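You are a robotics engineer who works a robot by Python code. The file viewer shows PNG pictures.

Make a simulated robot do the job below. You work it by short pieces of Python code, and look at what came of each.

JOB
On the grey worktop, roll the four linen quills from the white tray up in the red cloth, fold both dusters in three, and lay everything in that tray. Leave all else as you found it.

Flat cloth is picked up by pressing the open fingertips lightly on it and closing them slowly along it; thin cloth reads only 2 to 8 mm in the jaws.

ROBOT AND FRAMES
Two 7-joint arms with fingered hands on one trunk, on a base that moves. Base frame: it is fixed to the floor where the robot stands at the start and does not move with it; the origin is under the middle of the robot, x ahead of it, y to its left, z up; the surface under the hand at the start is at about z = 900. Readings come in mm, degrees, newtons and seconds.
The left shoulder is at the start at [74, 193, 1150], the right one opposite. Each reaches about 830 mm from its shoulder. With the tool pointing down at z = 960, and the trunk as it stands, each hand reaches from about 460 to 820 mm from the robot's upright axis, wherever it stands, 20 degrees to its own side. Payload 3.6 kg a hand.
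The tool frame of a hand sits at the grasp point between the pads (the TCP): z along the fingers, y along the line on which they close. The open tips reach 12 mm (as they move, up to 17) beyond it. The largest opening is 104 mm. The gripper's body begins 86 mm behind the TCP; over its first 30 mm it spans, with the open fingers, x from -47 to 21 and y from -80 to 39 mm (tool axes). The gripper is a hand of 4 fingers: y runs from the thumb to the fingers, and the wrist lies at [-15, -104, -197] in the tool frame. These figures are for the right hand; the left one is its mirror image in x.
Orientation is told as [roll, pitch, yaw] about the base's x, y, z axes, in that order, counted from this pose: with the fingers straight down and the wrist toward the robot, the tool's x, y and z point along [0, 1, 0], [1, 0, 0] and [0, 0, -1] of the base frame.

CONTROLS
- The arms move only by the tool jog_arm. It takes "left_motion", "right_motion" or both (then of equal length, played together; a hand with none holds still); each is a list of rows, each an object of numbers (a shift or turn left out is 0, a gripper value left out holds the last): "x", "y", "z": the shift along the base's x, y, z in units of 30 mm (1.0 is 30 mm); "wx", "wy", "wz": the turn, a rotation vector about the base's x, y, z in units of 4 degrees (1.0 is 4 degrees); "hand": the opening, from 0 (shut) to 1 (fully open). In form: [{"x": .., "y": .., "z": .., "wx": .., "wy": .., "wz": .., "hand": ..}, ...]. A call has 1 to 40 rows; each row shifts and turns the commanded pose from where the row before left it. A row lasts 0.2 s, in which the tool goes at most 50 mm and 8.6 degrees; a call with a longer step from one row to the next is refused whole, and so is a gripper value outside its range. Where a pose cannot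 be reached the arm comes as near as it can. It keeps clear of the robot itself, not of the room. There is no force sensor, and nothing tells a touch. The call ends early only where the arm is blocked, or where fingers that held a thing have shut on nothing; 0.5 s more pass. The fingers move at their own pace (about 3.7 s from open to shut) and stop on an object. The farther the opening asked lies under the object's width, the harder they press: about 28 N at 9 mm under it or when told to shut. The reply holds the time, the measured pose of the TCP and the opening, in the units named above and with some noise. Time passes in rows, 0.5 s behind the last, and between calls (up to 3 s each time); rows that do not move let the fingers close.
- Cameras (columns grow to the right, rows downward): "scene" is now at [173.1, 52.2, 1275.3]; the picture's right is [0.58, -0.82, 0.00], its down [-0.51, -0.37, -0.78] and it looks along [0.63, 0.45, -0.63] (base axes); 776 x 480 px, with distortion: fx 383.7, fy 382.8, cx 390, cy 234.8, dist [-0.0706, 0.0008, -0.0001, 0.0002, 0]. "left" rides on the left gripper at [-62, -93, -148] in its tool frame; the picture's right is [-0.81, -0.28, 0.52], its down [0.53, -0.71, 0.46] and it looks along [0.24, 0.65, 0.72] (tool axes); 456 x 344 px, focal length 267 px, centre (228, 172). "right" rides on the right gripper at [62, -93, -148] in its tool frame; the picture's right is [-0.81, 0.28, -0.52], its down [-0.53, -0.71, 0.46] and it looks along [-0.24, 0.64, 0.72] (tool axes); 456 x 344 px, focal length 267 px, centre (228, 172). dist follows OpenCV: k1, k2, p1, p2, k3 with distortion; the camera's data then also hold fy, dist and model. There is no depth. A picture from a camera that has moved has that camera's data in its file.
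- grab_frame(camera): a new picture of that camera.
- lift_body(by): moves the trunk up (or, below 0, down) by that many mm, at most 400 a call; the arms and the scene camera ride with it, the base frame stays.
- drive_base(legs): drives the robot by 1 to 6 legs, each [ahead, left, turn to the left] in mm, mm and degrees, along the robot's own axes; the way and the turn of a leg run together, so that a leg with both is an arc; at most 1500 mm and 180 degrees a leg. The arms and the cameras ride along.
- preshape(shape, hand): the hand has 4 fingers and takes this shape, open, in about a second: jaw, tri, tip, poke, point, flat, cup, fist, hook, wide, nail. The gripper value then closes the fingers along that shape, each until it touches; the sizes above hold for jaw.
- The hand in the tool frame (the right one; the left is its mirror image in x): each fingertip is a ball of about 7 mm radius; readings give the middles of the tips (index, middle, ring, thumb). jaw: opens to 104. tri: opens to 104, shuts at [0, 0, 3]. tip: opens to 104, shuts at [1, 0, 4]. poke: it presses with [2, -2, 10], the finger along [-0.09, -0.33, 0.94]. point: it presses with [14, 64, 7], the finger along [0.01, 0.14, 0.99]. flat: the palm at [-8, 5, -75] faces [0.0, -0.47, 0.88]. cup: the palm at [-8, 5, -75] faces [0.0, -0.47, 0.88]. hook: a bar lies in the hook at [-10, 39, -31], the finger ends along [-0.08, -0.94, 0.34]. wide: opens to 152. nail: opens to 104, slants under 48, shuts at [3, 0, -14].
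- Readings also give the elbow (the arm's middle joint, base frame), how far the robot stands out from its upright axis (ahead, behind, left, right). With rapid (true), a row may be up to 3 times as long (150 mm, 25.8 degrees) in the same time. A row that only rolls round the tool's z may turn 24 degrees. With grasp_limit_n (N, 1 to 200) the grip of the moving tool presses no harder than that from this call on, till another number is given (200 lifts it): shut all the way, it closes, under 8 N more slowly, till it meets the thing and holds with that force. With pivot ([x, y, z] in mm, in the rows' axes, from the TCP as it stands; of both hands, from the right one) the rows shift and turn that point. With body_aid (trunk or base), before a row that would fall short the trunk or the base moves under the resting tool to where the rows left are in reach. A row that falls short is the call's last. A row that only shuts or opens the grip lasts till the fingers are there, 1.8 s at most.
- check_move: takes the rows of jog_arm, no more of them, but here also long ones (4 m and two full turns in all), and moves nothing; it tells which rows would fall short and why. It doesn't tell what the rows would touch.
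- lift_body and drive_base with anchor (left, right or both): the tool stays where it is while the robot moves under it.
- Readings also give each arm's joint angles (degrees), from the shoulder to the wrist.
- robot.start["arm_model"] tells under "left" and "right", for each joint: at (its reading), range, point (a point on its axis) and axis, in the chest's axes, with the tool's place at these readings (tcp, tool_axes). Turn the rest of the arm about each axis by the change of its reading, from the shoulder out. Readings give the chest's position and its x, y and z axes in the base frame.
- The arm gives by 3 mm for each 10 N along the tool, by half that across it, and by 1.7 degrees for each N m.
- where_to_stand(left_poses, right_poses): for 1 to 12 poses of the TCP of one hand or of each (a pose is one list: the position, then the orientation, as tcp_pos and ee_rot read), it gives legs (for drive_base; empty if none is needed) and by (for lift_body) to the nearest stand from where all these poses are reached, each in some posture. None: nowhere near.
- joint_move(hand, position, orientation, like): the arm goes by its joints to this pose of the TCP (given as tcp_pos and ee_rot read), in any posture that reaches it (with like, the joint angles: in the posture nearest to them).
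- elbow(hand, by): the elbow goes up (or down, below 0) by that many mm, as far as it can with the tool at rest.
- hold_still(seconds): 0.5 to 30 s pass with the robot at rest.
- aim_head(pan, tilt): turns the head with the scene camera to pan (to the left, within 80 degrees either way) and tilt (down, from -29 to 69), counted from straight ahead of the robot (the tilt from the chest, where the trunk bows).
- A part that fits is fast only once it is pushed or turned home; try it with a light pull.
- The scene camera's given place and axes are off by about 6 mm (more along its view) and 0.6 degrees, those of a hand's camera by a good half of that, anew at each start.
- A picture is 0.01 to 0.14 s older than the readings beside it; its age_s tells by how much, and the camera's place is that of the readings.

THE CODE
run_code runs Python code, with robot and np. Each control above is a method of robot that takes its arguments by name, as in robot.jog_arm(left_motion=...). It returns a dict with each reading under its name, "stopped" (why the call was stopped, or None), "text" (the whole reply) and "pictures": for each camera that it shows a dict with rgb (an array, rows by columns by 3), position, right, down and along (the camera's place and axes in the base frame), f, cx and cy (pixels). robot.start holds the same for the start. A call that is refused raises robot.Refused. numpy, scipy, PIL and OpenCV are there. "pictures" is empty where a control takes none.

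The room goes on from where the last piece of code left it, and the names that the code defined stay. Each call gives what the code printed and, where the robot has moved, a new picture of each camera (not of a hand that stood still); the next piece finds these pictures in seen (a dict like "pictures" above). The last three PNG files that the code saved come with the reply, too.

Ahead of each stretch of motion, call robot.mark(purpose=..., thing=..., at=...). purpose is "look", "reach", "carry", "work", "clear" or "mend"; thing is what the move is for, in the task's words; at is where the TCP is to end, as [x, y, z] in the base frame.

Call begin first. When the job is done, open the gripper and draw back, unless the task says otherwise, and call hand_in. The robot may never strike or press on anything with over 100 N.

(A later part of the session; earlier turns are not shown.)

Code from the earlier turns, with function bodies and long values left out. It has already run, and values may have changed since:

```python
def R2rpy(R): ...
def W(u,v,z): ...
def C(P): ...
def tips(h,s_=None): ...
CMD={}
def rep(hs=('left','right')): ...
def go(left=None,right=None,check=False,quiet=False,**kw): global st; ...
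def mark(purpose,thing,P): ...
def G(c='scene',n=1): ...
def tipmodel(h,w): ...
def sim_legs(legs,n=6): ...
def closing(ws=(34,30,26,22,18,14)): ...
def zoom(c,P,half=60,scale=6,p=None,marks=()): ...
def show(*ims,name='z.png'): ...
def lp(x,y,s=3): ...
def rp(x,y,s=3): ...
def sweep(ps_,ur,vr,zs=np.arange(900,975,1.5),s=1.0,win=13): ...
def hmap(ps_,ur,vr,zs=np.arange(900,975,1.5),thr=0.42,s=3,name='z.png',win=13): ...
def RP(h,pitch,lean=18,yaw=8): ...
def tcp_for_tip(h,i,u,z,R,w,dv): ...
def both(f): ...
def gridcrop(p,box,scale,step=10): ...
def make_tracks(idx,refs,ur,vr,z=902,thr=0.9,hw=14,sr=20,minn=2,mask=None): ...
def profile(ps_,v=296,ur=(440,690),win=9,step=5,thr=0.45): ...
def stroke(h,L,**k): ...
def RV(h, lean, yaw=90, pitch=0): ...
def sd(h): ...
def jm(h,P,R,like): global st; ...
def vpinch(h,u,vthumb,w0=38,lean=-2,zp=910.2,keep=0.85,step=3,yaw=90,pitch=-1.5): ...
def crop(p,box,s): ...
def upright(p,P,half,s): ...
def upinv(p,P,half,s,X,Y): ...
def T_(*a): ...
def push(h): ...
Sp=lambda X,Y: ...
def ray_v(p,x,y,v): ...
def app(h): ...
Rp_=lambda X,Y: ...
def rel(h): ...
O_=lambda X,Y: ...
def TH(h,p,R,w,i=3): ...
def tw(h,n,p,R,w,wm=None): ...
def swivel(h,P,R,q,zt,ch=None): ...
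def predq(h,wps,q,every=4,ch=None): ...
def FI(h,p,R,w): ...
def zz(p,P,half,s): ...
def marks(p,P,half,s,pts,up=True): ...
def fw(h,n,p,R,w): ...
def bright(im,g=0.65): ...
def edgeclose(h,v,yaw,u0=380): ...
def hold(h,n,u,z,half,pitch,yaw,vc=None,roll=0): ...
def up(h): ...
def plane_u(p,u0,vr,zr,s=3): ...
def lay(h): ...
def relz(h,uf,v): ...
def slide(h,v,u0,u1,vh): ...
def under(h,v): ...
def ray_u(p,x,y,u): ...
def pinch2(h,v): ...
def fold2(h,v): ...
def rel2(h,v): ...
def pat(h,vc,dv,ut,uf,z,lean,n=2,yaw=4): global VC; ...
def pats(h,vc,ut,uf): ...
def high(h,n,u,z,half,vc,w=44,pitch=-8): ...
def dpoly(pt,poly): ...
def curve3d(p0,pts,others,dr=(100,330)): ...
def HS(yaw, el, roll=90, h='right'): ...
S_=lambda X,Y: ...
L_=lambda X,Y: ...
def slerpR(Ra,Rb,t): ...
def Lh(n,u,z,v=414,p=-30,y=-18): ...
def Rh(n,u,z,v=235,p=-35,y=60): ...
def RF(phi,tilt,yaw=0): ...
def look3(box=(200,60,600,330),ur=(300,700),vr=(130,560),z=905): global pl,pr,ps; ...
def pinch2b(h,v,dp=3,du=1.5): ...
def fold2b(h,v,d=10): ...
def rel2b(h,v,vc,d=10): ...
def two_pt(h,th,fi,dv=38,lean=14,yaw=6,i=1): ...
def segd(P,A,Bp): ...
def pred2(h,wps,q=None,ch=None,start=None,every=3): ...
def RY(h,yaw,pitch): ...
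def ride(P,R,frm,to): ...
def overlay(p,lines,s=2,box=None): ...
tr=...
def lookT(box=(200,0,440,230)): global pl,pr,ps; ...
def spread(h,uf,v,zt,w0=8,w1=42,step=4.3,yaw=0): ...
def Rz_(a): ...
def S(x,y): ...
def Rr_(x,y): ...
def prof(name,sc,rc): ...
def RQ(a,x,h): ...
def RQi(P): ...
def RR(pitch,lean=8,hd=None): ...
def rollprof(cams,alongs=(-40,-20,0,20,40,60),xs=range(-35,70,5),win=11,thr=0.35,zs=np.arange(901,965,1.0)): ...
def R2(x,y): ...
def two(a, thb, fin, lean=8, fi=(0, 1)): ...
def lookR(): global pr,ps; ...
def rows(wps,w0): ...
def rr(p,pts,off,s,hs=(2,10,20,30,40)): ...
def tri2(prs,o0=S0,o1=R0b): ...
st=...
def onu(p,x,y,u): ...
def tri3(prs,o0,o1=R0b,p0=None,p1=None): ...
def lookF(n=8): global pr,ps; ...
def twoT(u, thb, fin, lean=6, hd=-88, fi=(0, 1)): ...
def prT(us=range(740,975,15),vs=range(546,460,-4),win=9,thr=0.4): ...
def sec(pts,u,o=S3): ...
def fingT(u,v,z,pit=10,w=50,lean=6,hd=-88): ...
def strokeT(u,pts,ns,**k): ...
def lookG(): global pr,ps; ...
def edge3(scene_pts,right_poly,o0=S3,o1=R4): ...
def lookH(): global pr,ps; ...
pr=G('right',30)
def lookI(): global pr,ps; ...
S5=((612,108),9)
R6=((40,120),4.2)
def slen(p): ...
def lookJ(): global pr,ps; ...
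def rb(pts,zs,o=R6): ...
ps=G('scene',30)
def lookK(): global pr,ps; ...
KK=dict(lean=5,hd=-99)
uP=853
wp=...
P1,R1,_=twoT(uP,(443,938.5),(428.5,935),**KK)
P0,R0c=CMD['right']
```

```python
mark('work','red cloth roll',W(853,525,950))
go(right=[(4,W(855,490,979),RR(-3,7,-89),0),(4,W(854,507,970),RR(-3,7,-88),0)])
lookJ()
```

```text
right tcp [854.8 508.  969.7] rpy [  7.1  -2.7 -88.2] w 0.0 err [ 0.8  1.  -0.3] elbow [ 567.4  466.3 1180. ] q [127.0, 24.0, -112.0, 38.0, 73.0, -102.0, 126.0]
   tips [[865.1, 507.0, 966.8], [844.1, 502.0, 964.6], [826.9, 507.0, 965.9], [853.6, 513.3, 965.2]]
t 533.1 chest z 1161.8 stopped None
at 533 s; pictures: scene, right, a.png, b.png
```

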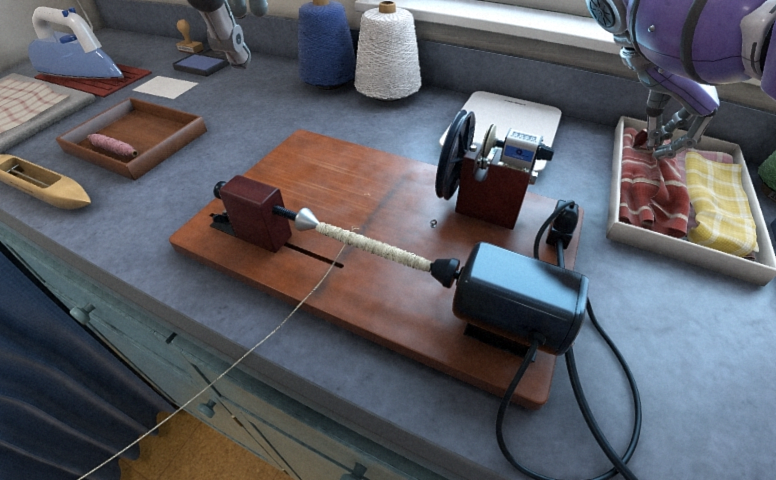

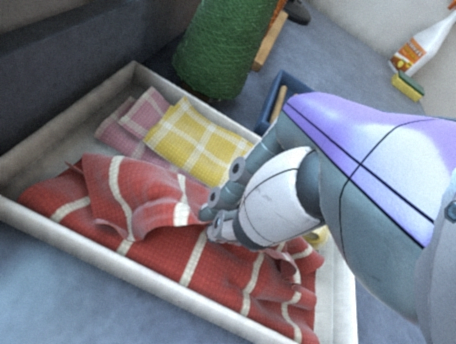

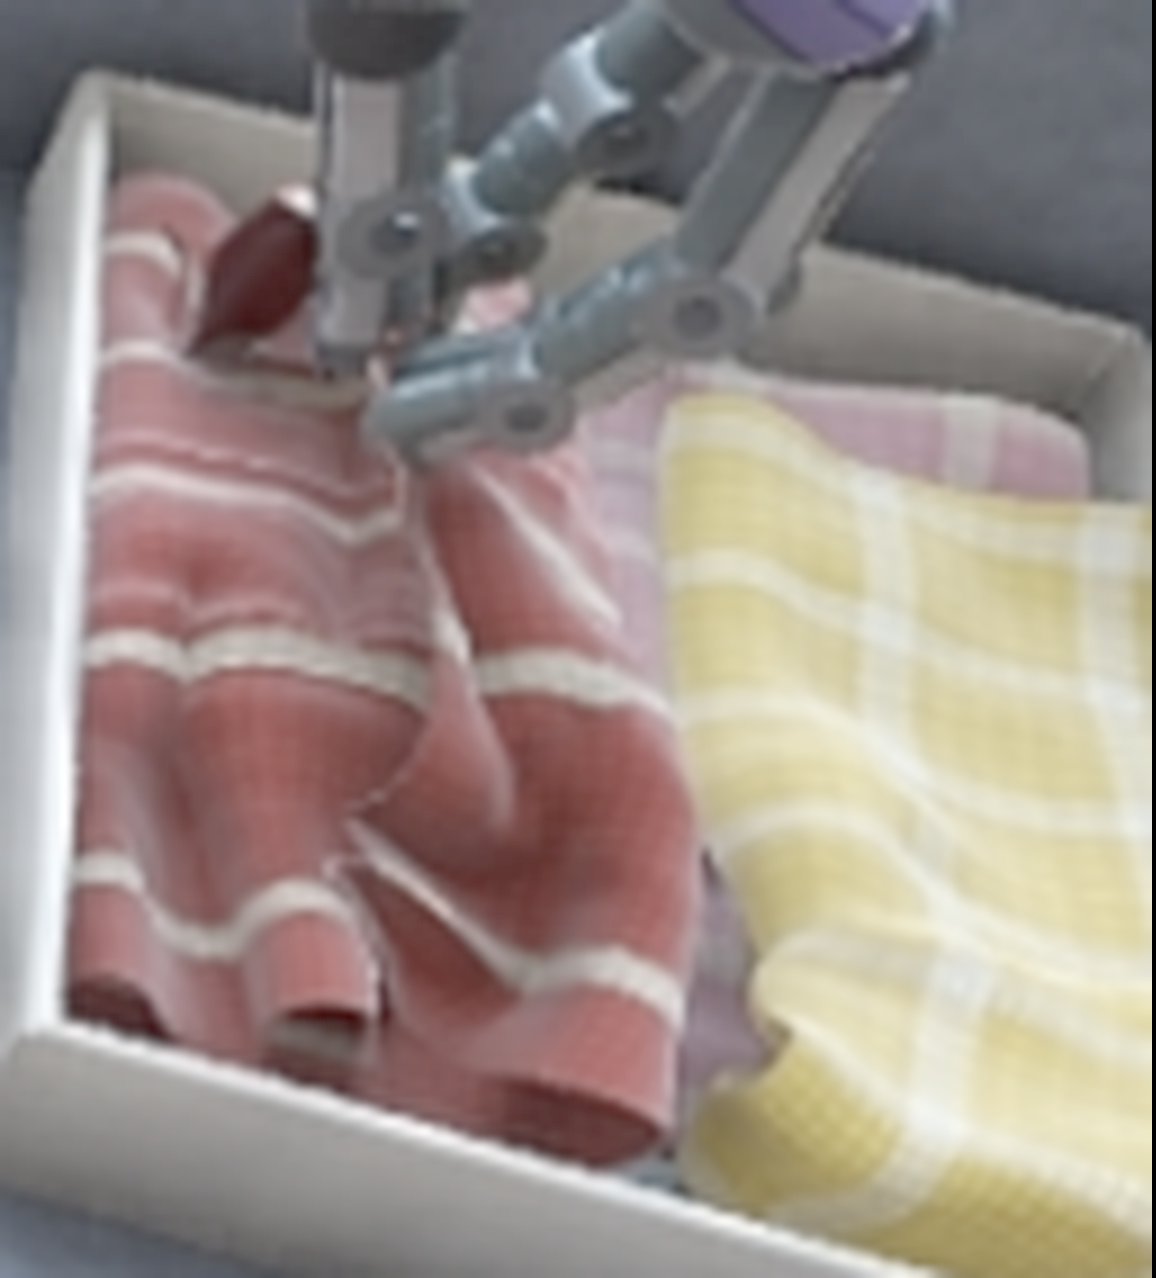

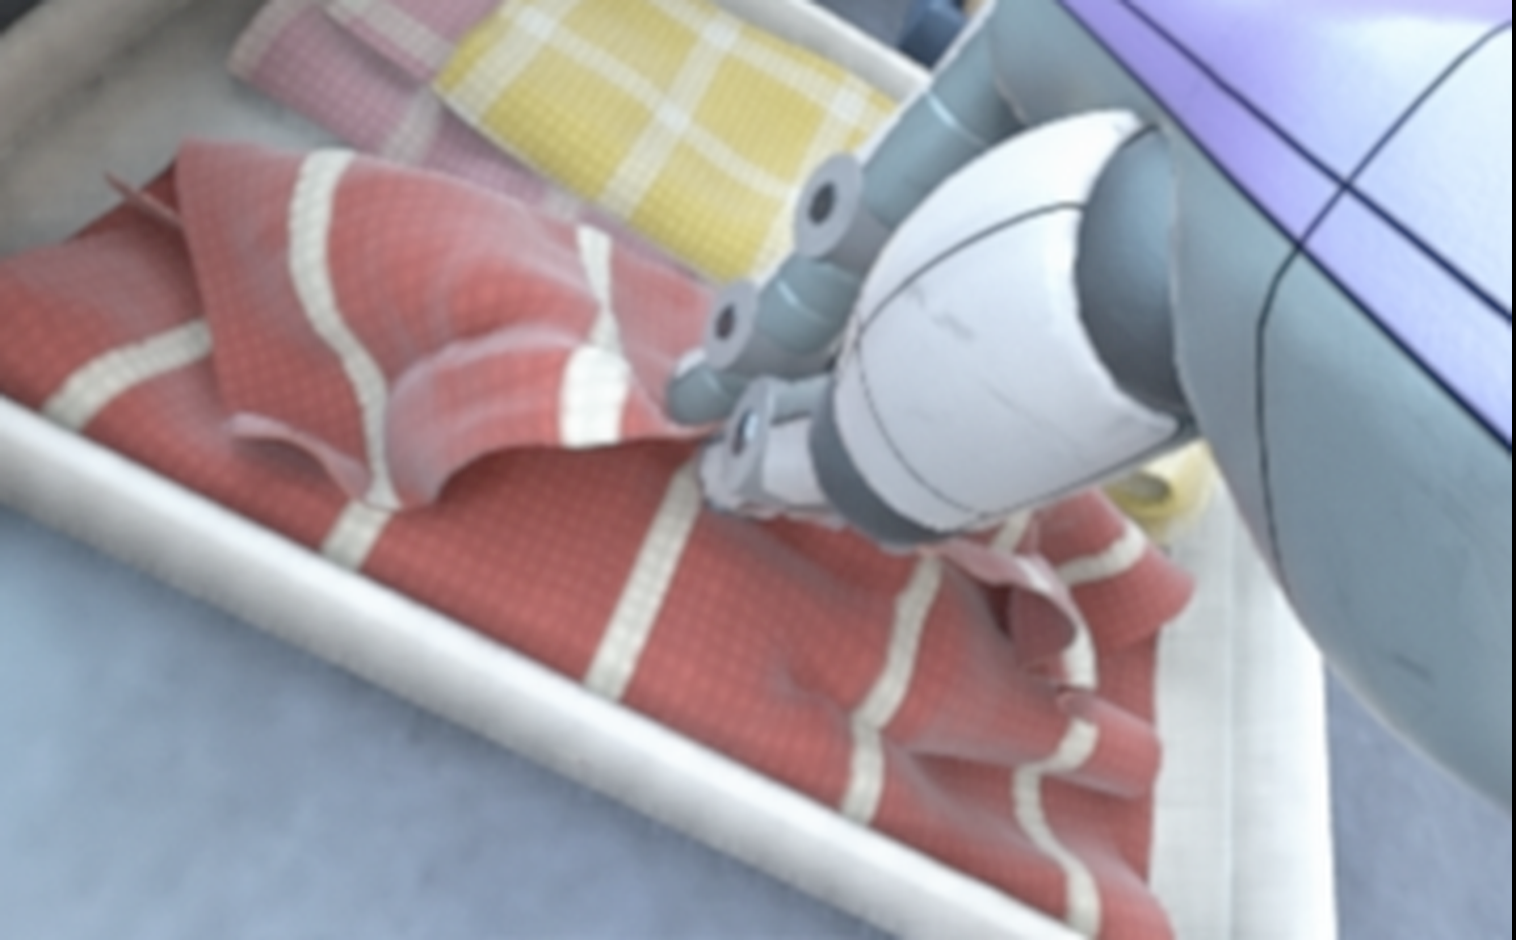

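```python
print('850 flap',sec([(95,490),(150,472),(280,495),(350,535),(400,515)],851,S5))
print('846 tail',sec([(400,450),(470,470),(540,550),(615,620)],846,S5))
print('803 flap',sec([(85,655),(130,648),(180,665),(270,648),(430,700)],803,S5))
print('803 tail',sec([(440,610),(470,675),(550,660),(670,710),(700,800)],798,S5))
tri3([((440,615),(1025,565)),((290,200),(590,445)),((195,350),(405,508)),((550,660),(1010,530)),((350,825),(1080,685))],S5,R6)
rb([(595,228),(330,152),(182,142),(700,285)],(915,925,935))
```

```text
850 flap [[542, 929], [535, 934], [515, 936], [502, 933], [497, 938]]
846 tail [[504, 952], [493, 952], [477, 942], [461, 933]]
803 flap [[541, 928], [536, 931], [528, 930], [517, 938], [493, 936]]
803 tail [[500, 955], [491, 945], [482, 951], [464, 949], [453, 935]]
(440, 615) [797.8 498.9 954.3] 1.4
(290, 200) [880.2 528.8 972.6] 0.1
(195, 350) [899.1 529.6 931.6] 4.1
(550, 660) [798.2 485.  949.2] 6.8
(350, 825) [769.2 502.8 933.2] 1.5
915 [[896.3, 447.8], [951.5, 465.2], [974.2, 480.4], [869.1, 447.1]]
925 [[896.2, 455.9], [948.7, 472.4], [970.1, 486.8], [870.3, 455.2]]
935 [[896.0, 463.9], [945.8, 479.5], [966.1, 493.2], [871.5, 463.2]]
at 533 s; pictures: none, as the robot has not moved
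```

```python
go(right=[(4,W(860,520,961),RR(-1,9,-87),0),(4,W(865,528,949),RR(0,10,-86),0)])
lookJ()
```

```text
right tcp [865.6 529.1 948.7] rpy [ 10.1  -0.2 -86.2] w 0.0 err [ 0.6  1.1 -0.3] elbow [ 567.9  474.3 1168. ] q [124.0, 23.0, -111.0, 37.0, 72.0, -97.0, 128.0]
   tips [[876.0, 528.5, 946.3], [855.3, 523.0, 942.8], [837.9, 527.2, 943.5], [864.3, 534.5, 944.4]]
t 535.0 chest z 1161.8 stopped None
at 535 s; pictures: scene, right, a.png, b.png
```

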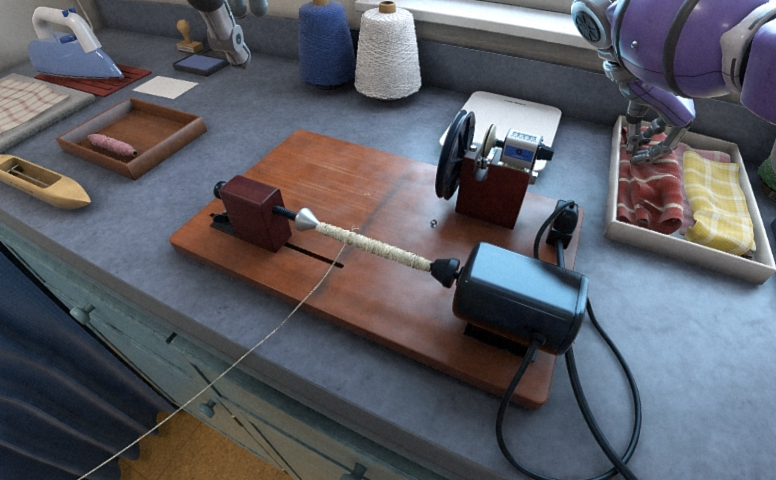

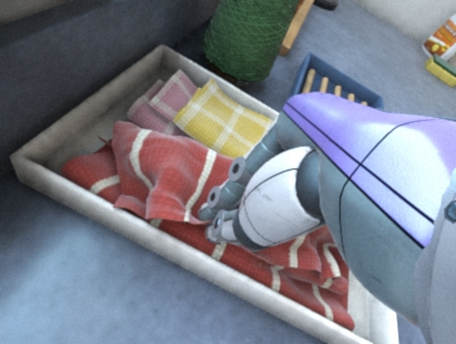

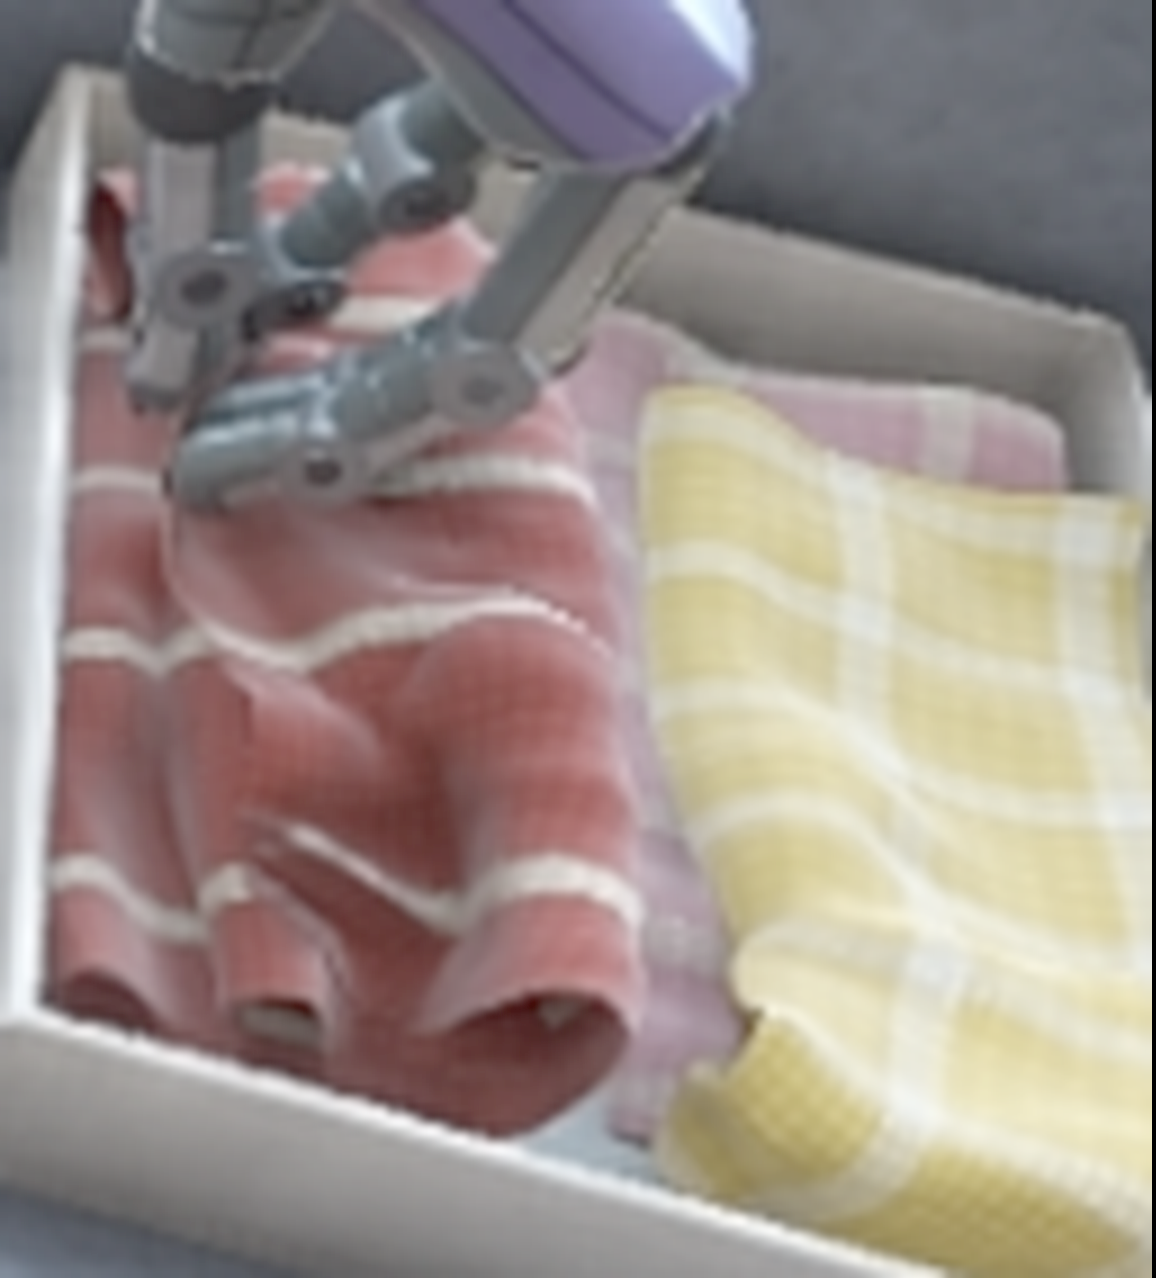

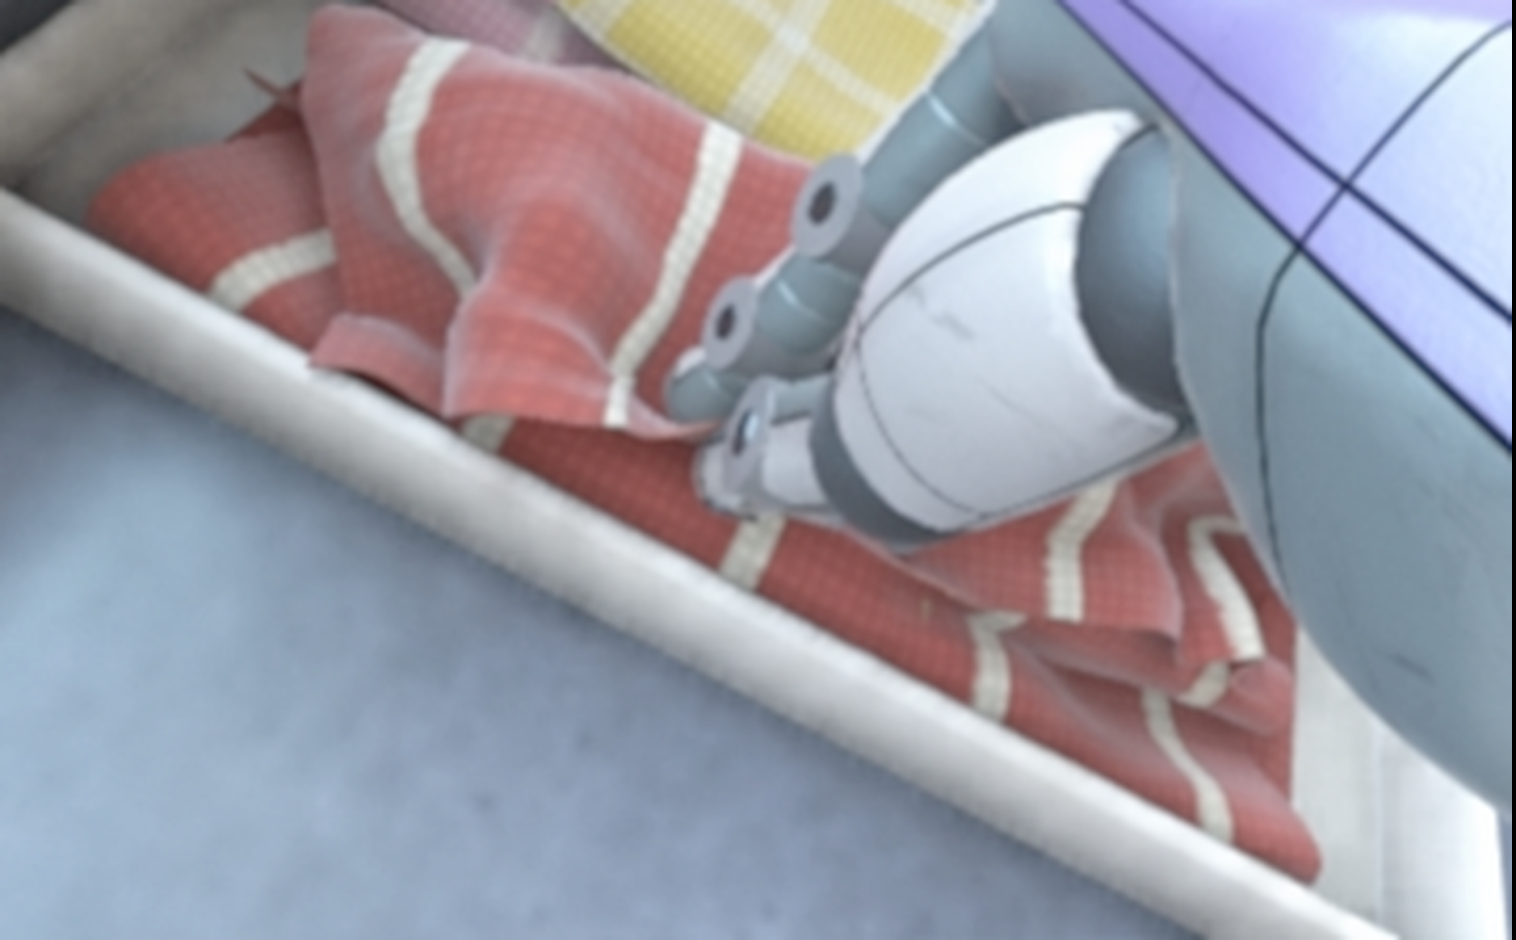

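```python
tri3([((205,625),(1065,617)),((290,660),(1062,560)),((460,915),(1205,545)),((285,825),(1245,655)),((155,660),(985,630)),((390,308),(715,160))],S5,R6)
print('846 tail',sec([(380,485),(500,472),(570,482),(595,500)],850,S5))
print('803 tail',sec([(205,625),(290,660),(400,620),(520,603),(600,645)],802,S5))
print('756 tail',sec([(285,825),(460,915),(550,868),(635,910)],760,S5))
print('near end',sec([(420,1035),(560,990),(630,1040),(510,1135),(400,1095)],735,S5))
rb([(720,125),(610,70),(445,40),(330,5)],(925,935,945,955))
print(C(pr['position']))
show(overlay(ps,tr,6,(590,90,776,300)),name='a.png')
```

```text
(205, 625) [803.7 527.3 938.1] 0.5
(290, 660) [804.5 514.2 934.9] 2.5
(460, 915) [767.1 485.2 923.1] 4.0
(285, 825) [763.9 513.  933.3] 0.3
(155, 660) [811.3 529.6 924.8] 0.6
(390, 308) [894.  499.5 955.6] 10.9
846 tail [[502, 944], [487, 951], [477, 952], [472, 951]]
803 tail [[528, 939], [514, 937], [503, 949], [489, 957], [476, 954]]
756 tail [[514, 936], [486, 929], [479, 941], [466, 938]]
near end [[490, 925], [478, 939], [466, 934], [472, 912], [488, 914]]
925 [[898.4, 455.1], [924.4, 457.3], [954.7, 473.1], [976.1, 480.2]]
935 [[898.1, 464.7], [922.7, 466.8], [951.2, 481.7], [971.4, 488.3]]
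945 [[897.7, 474.2], [920.9, 476.2], [947.7, 490.2], [966.7, 496.4]]
955 [[897.4, 483.8], [919.1, 485.7], [944.2, 498.7], [961.9, 504.5]]
[ 892.4  624.1 1102. ]
at 535 s; pictures: a.png
```

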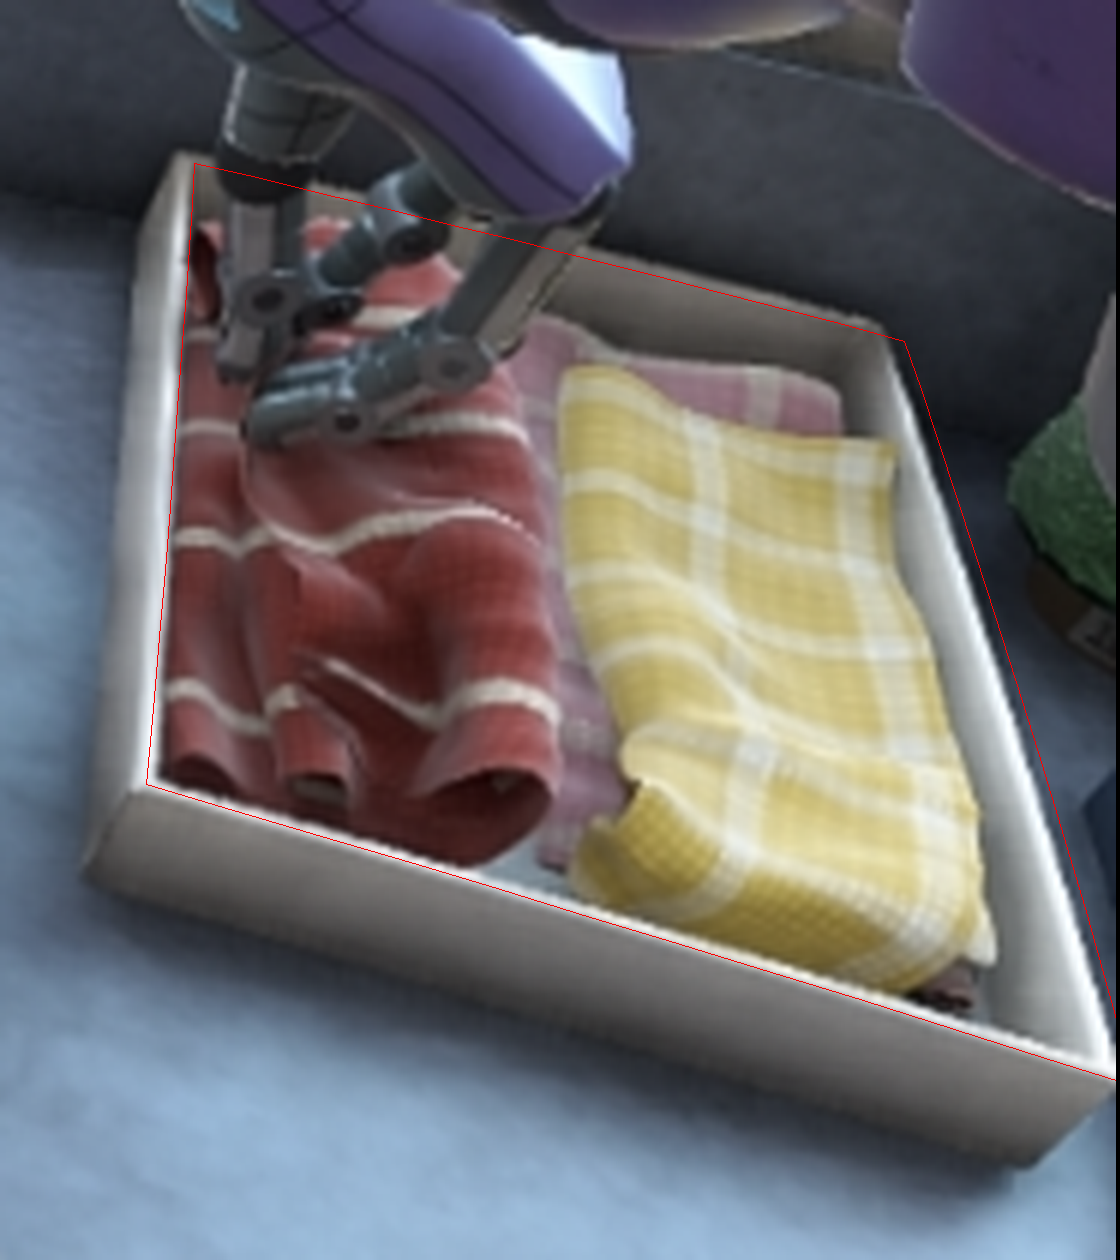

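```python
Rr2=RR(3,11,-85)
mark('clear','red cloth roll',W(845,520,1005))
wp=[(2,W(865,531,948.5),Rr2,10),(3,W(865,538,949.5),Rr2,22),(3,W(862,540,968),Rr2,26),(5,W(845,520,1005),RR(0,10,-85),30)]
go(right=wp)
lookJ()
```

```text
right tcp [ 845.3  520.7 1004.7] rpy [  9.9   0.  -85.2] w 29.0 err [ 0.3  0.7 -0.3] elbow [ 565.4  435.1 1209. ] q [133.0, 30.0, -112.0, 52.0, 75.0, -103.0, 131.0]
   tips [[853.5, 499.1, 1002.0], [837.6, 498.3, 998.9], [820.4, 495.5, 1000.6], [842.9, 543.5, 1001.3]]
t 538.5 chest z 1161.3 stopped None
at 538 s; pictures: scene, right, a.png, b.png
```

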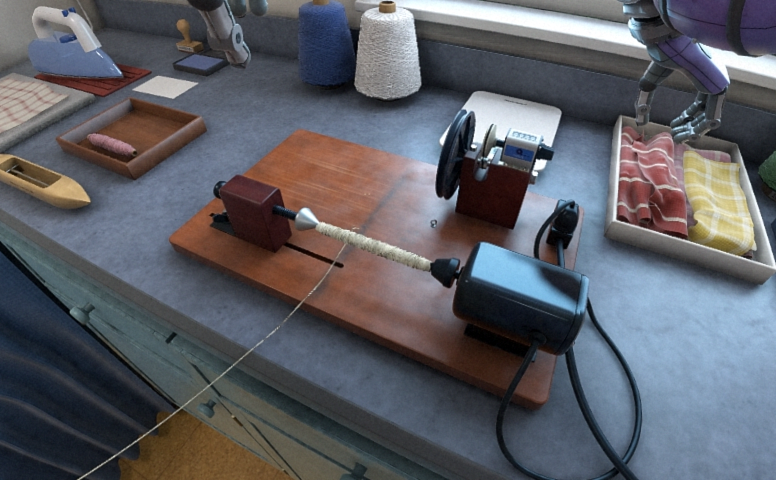

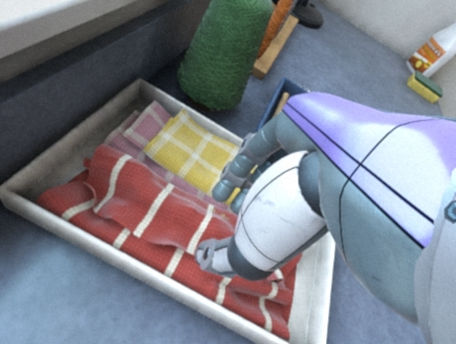

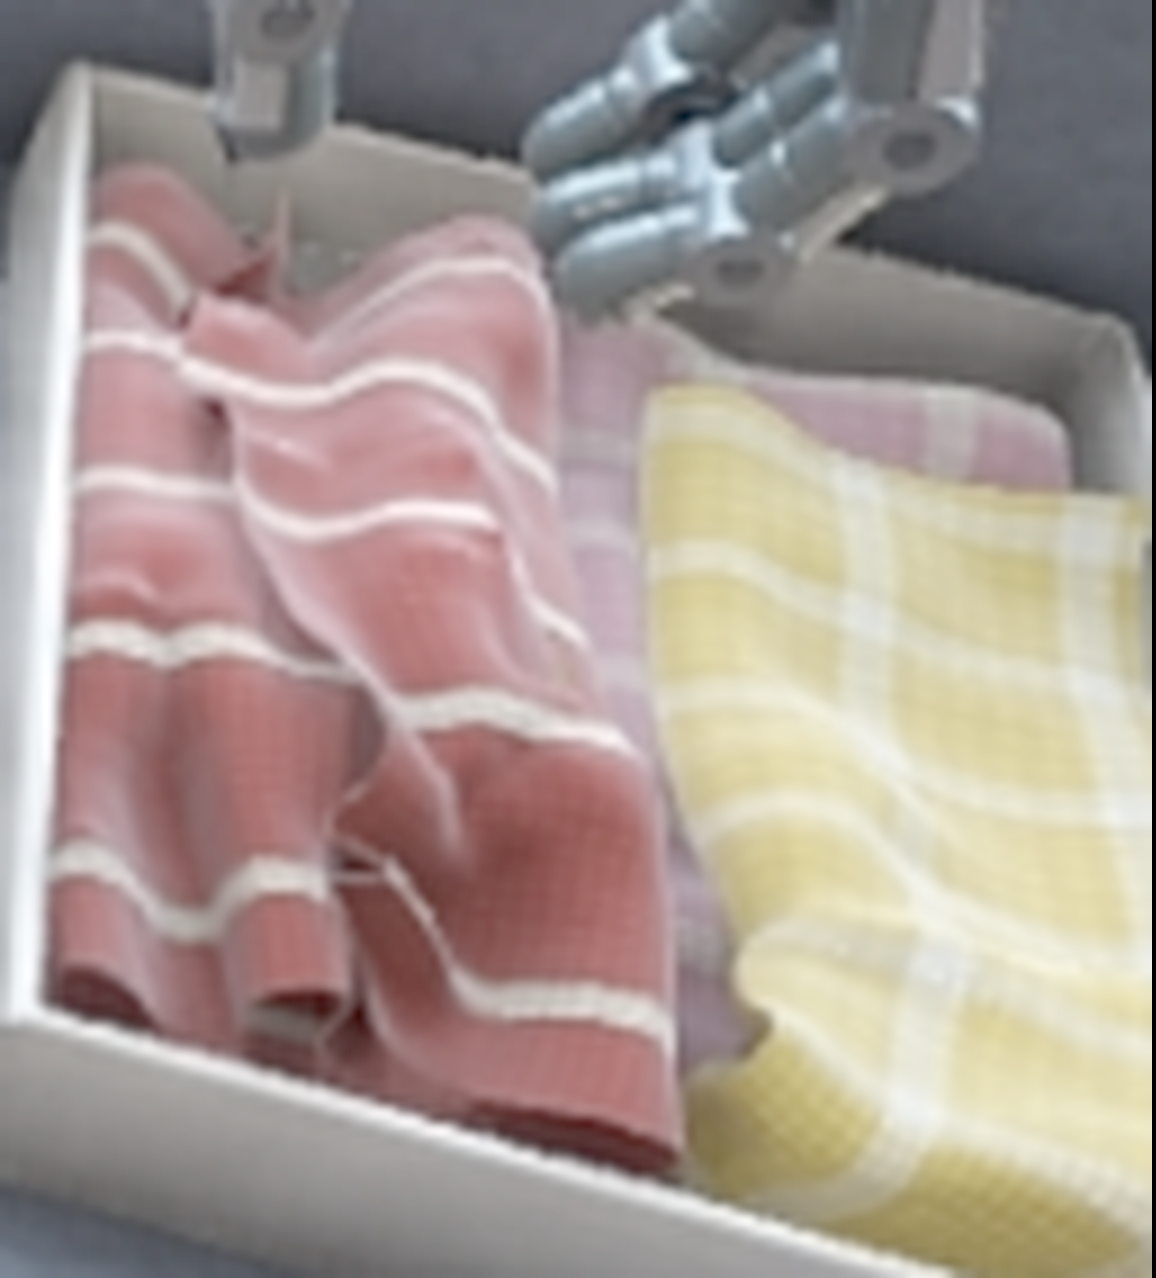

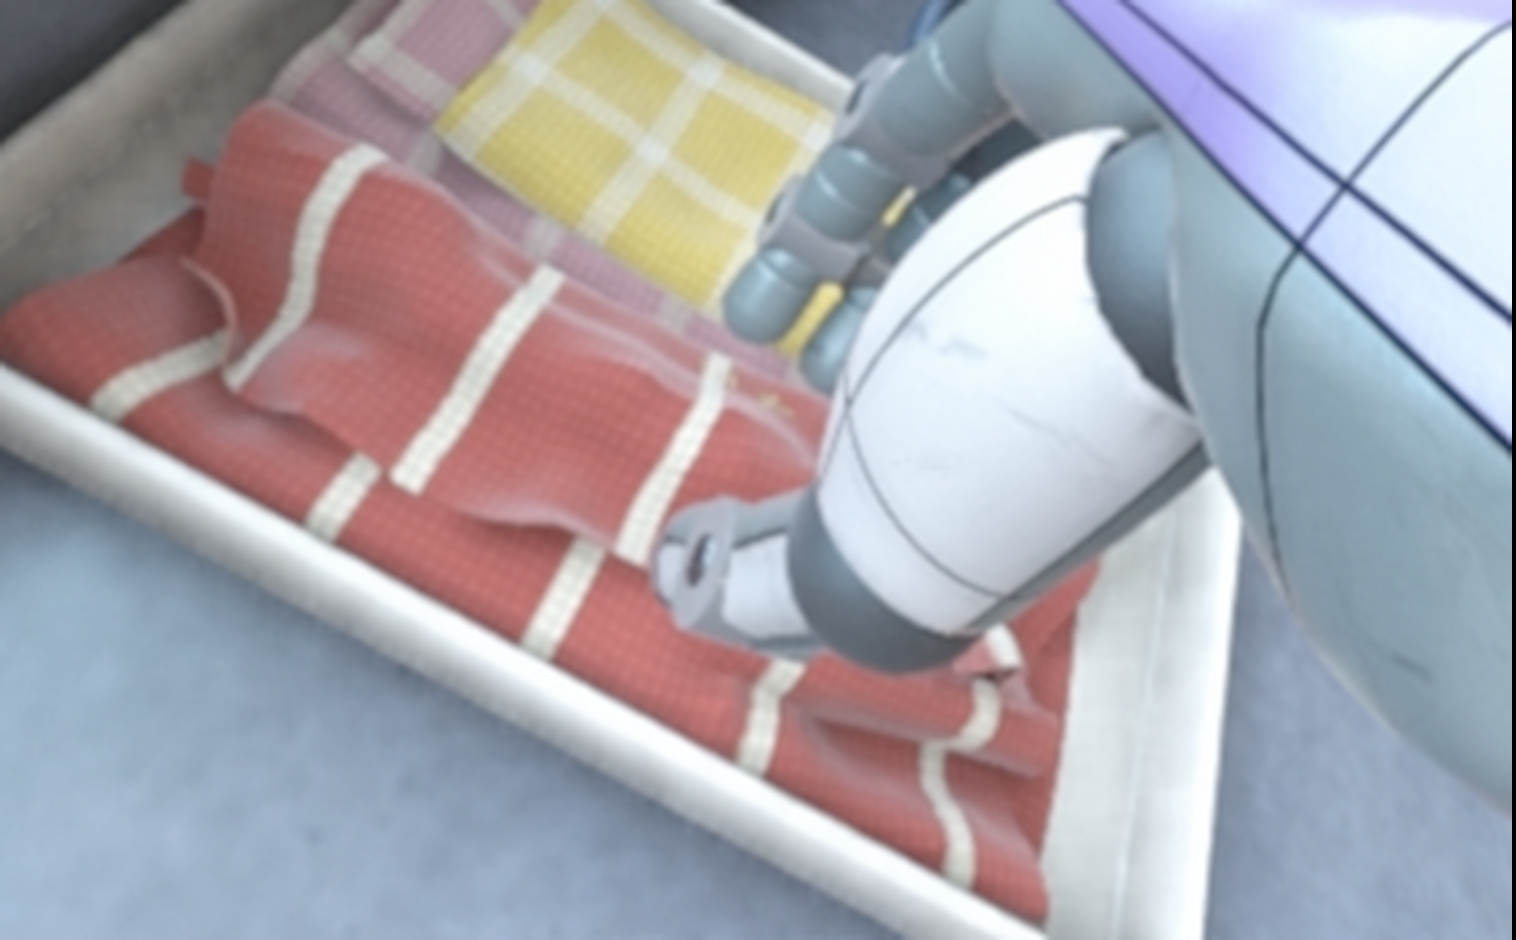

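```python
ps=G('scene',30)
tri3([((238,495),(630,560)),((185,372),(405,485)),((560,660),(772,405)),((580,640),(718,362)),((490,520),(705,400)),((410,372),(480,365)),((550,490),(548,272)),((283,190),(190,158)),((110,480),(550,620)),((120,342),(335,505)),((165,655),(770,690))],S5,R6)
print('850 flap',sec([(75,490),(110,480),(230,492)],852,S5))
print('846 tail',sec([(238,495),(295,530),(420,510),(495,520),(530,600),(585,640)],845,S5))
print('890 tail',sec([(185,372),(290,395),(410,372),(480,410),(550,490)],888,S5))
print('803 flap',sec([(70,645),(110,632),(165,655),(210,637),(300,670),(360,675)],806,S5))
print('803 tail',sec([(345,660),(405,720),(480,700),(630,750)],799,S5))
show(bright(np.array(crop(ps,(612,120,700,245),11)),0.6),name='a.png')
show(np.array(crop(pr,(30,130,300,344),5.5)),name='b.png')
```

```text
(238, 495) [849.2 522.1 934.8] 1.1
(185, 372) [896.3 529.  928.7] 1.4
(560, 660) [835.1 469.2 929.2] 0.7
(580, 640) [851.1 463.  924.2] 1.0
(490, 520) [851.2 484.8 941.1] 0.4
(410, 372) [897.1 498.4 937.1] 7.9
(550, 490) [898.1 465.  923.4] 0.8
(283, 190) [970.5 504.3 935.5] 18.3
(110, 480) [857.3 538.8 927.2] 0.7
(120, 342) [905.6 538.9 926.4] 0.5
(165, 655) [809.7 528.9 926.8] 0.2
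850 flap [[545, 927], [540, 930], [522, 934]]
846 tail [[523, 937], [512, 934], [497, 943], [486, 945], [475, 933], [464, 928]]
890 tail [[530, 933], [513, 934], [497, 944], [484, 940], [468, 929]]
803 flap [[543, 926], [539, 930], [530, 929], [525, 934], [511, 933], [503, 935]]
803 tail [[508, 941], [496, 934], [488, 940], [465, 939]]
at 538 s; pictures: a.png, b.png
```

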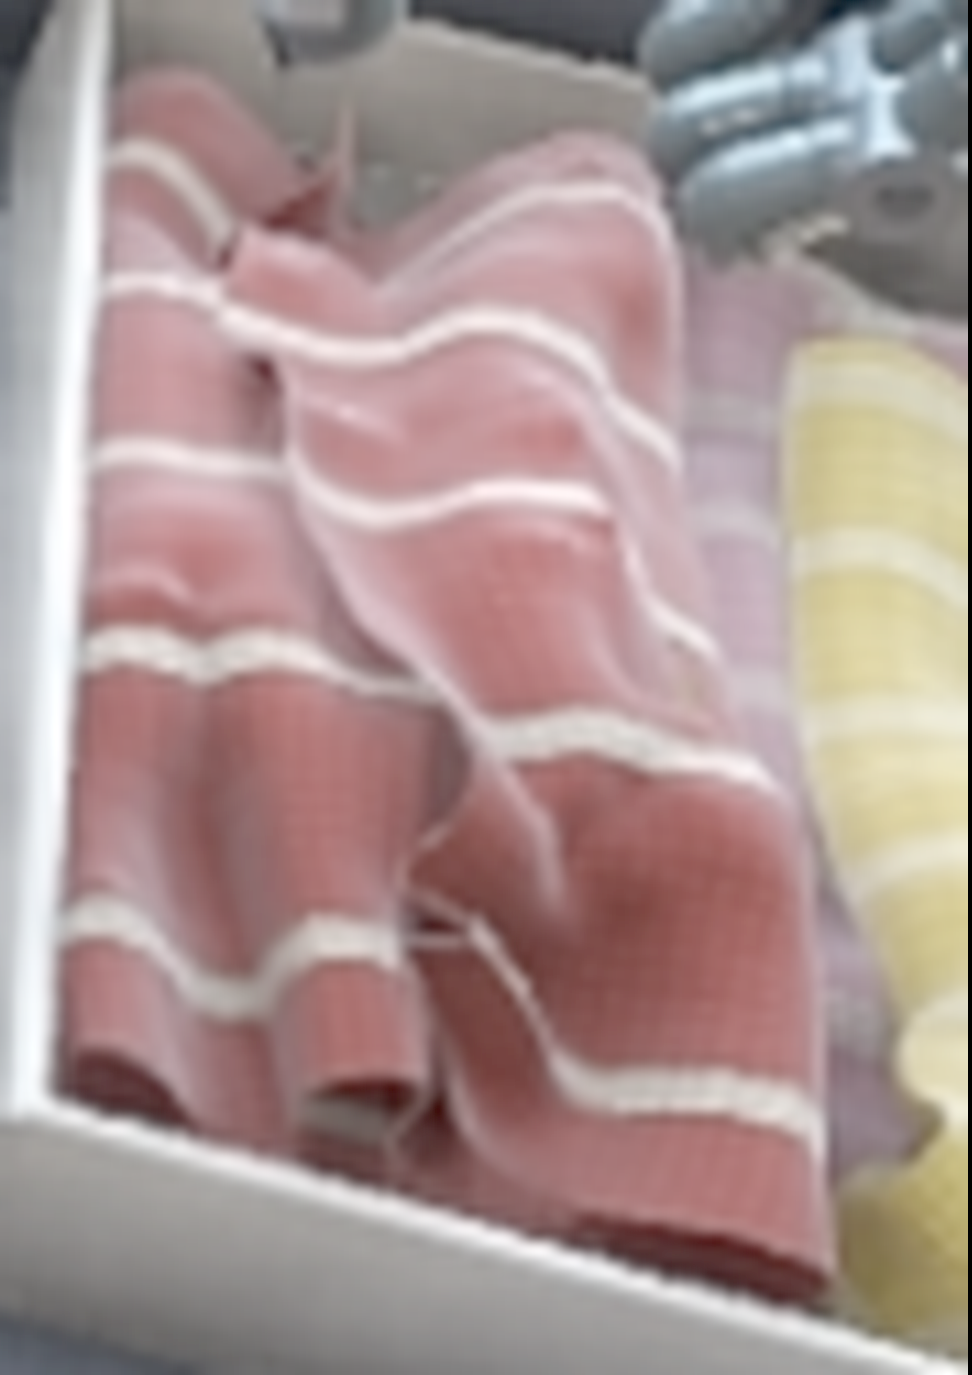

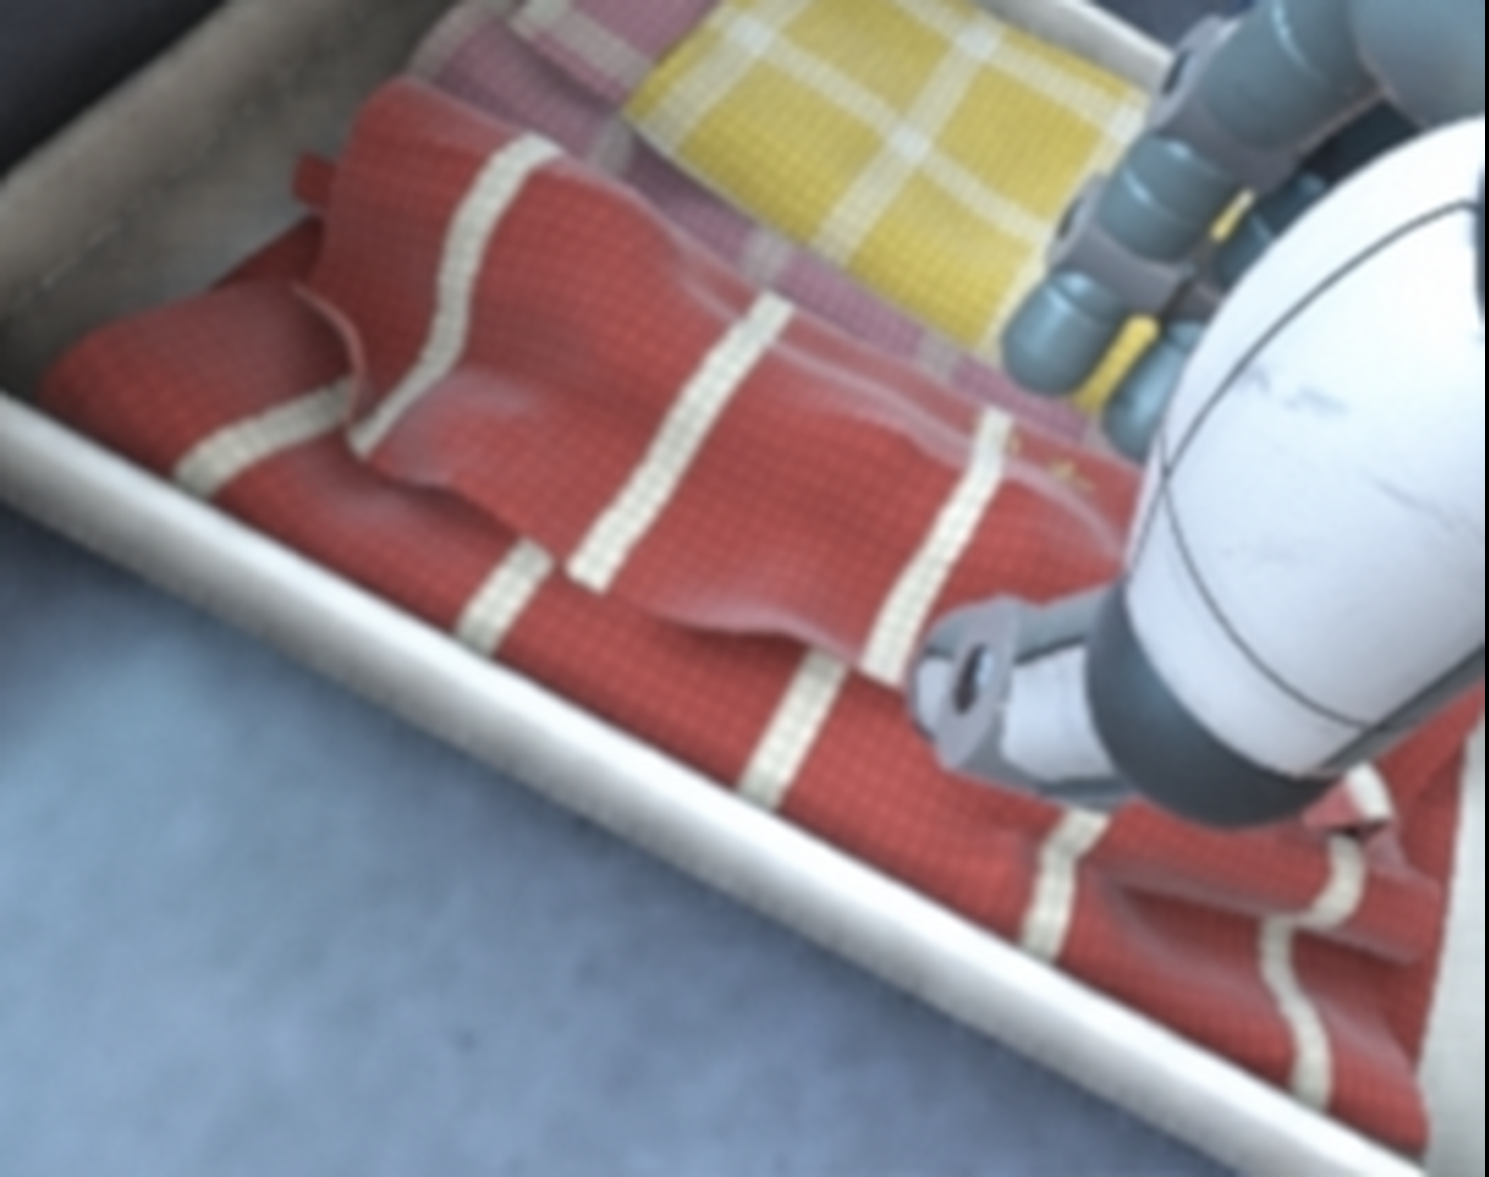

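```python
lookJ()
rep()
```

```text
left tcp [ 497.5  878.3 1170.3] rpy [ -1.4 -18.7  26.9] w 40.3 err [ 0.1  0.1 -0.1] elbow [ 180.4 1053.9 1263. ] q [147.0, 47.0, -82.0, 129.0, 67.0, -91.0, 82.0]
   tips [[524.3, 884.5, 1175.2], [517.2, 901.3, 1175.4], [507.0, 914.7, 1178.2], [474.7, 866.2, 1158.8]]
right tcp [ 845.3  520.7 1004.7] rpy [  9.9   0.  -85.2] w 29.0 err [ 0.3  0.7 -0.3] elbow [ 565.4  435.1 1209. ] q [133.0, 30.0, -112.0, 52.0, 75.0, -103.0, 131.0]
   tips [[853.5, 499.1, 1002.0], [837.6, 498.3, 998.9], [820.4, 495.5, 1000.6], [842.9, 543.5, 1001.3]]
t 538.5 chest z 1161.3 stopped None
at 538 s; pictures: a.png, b.png
```

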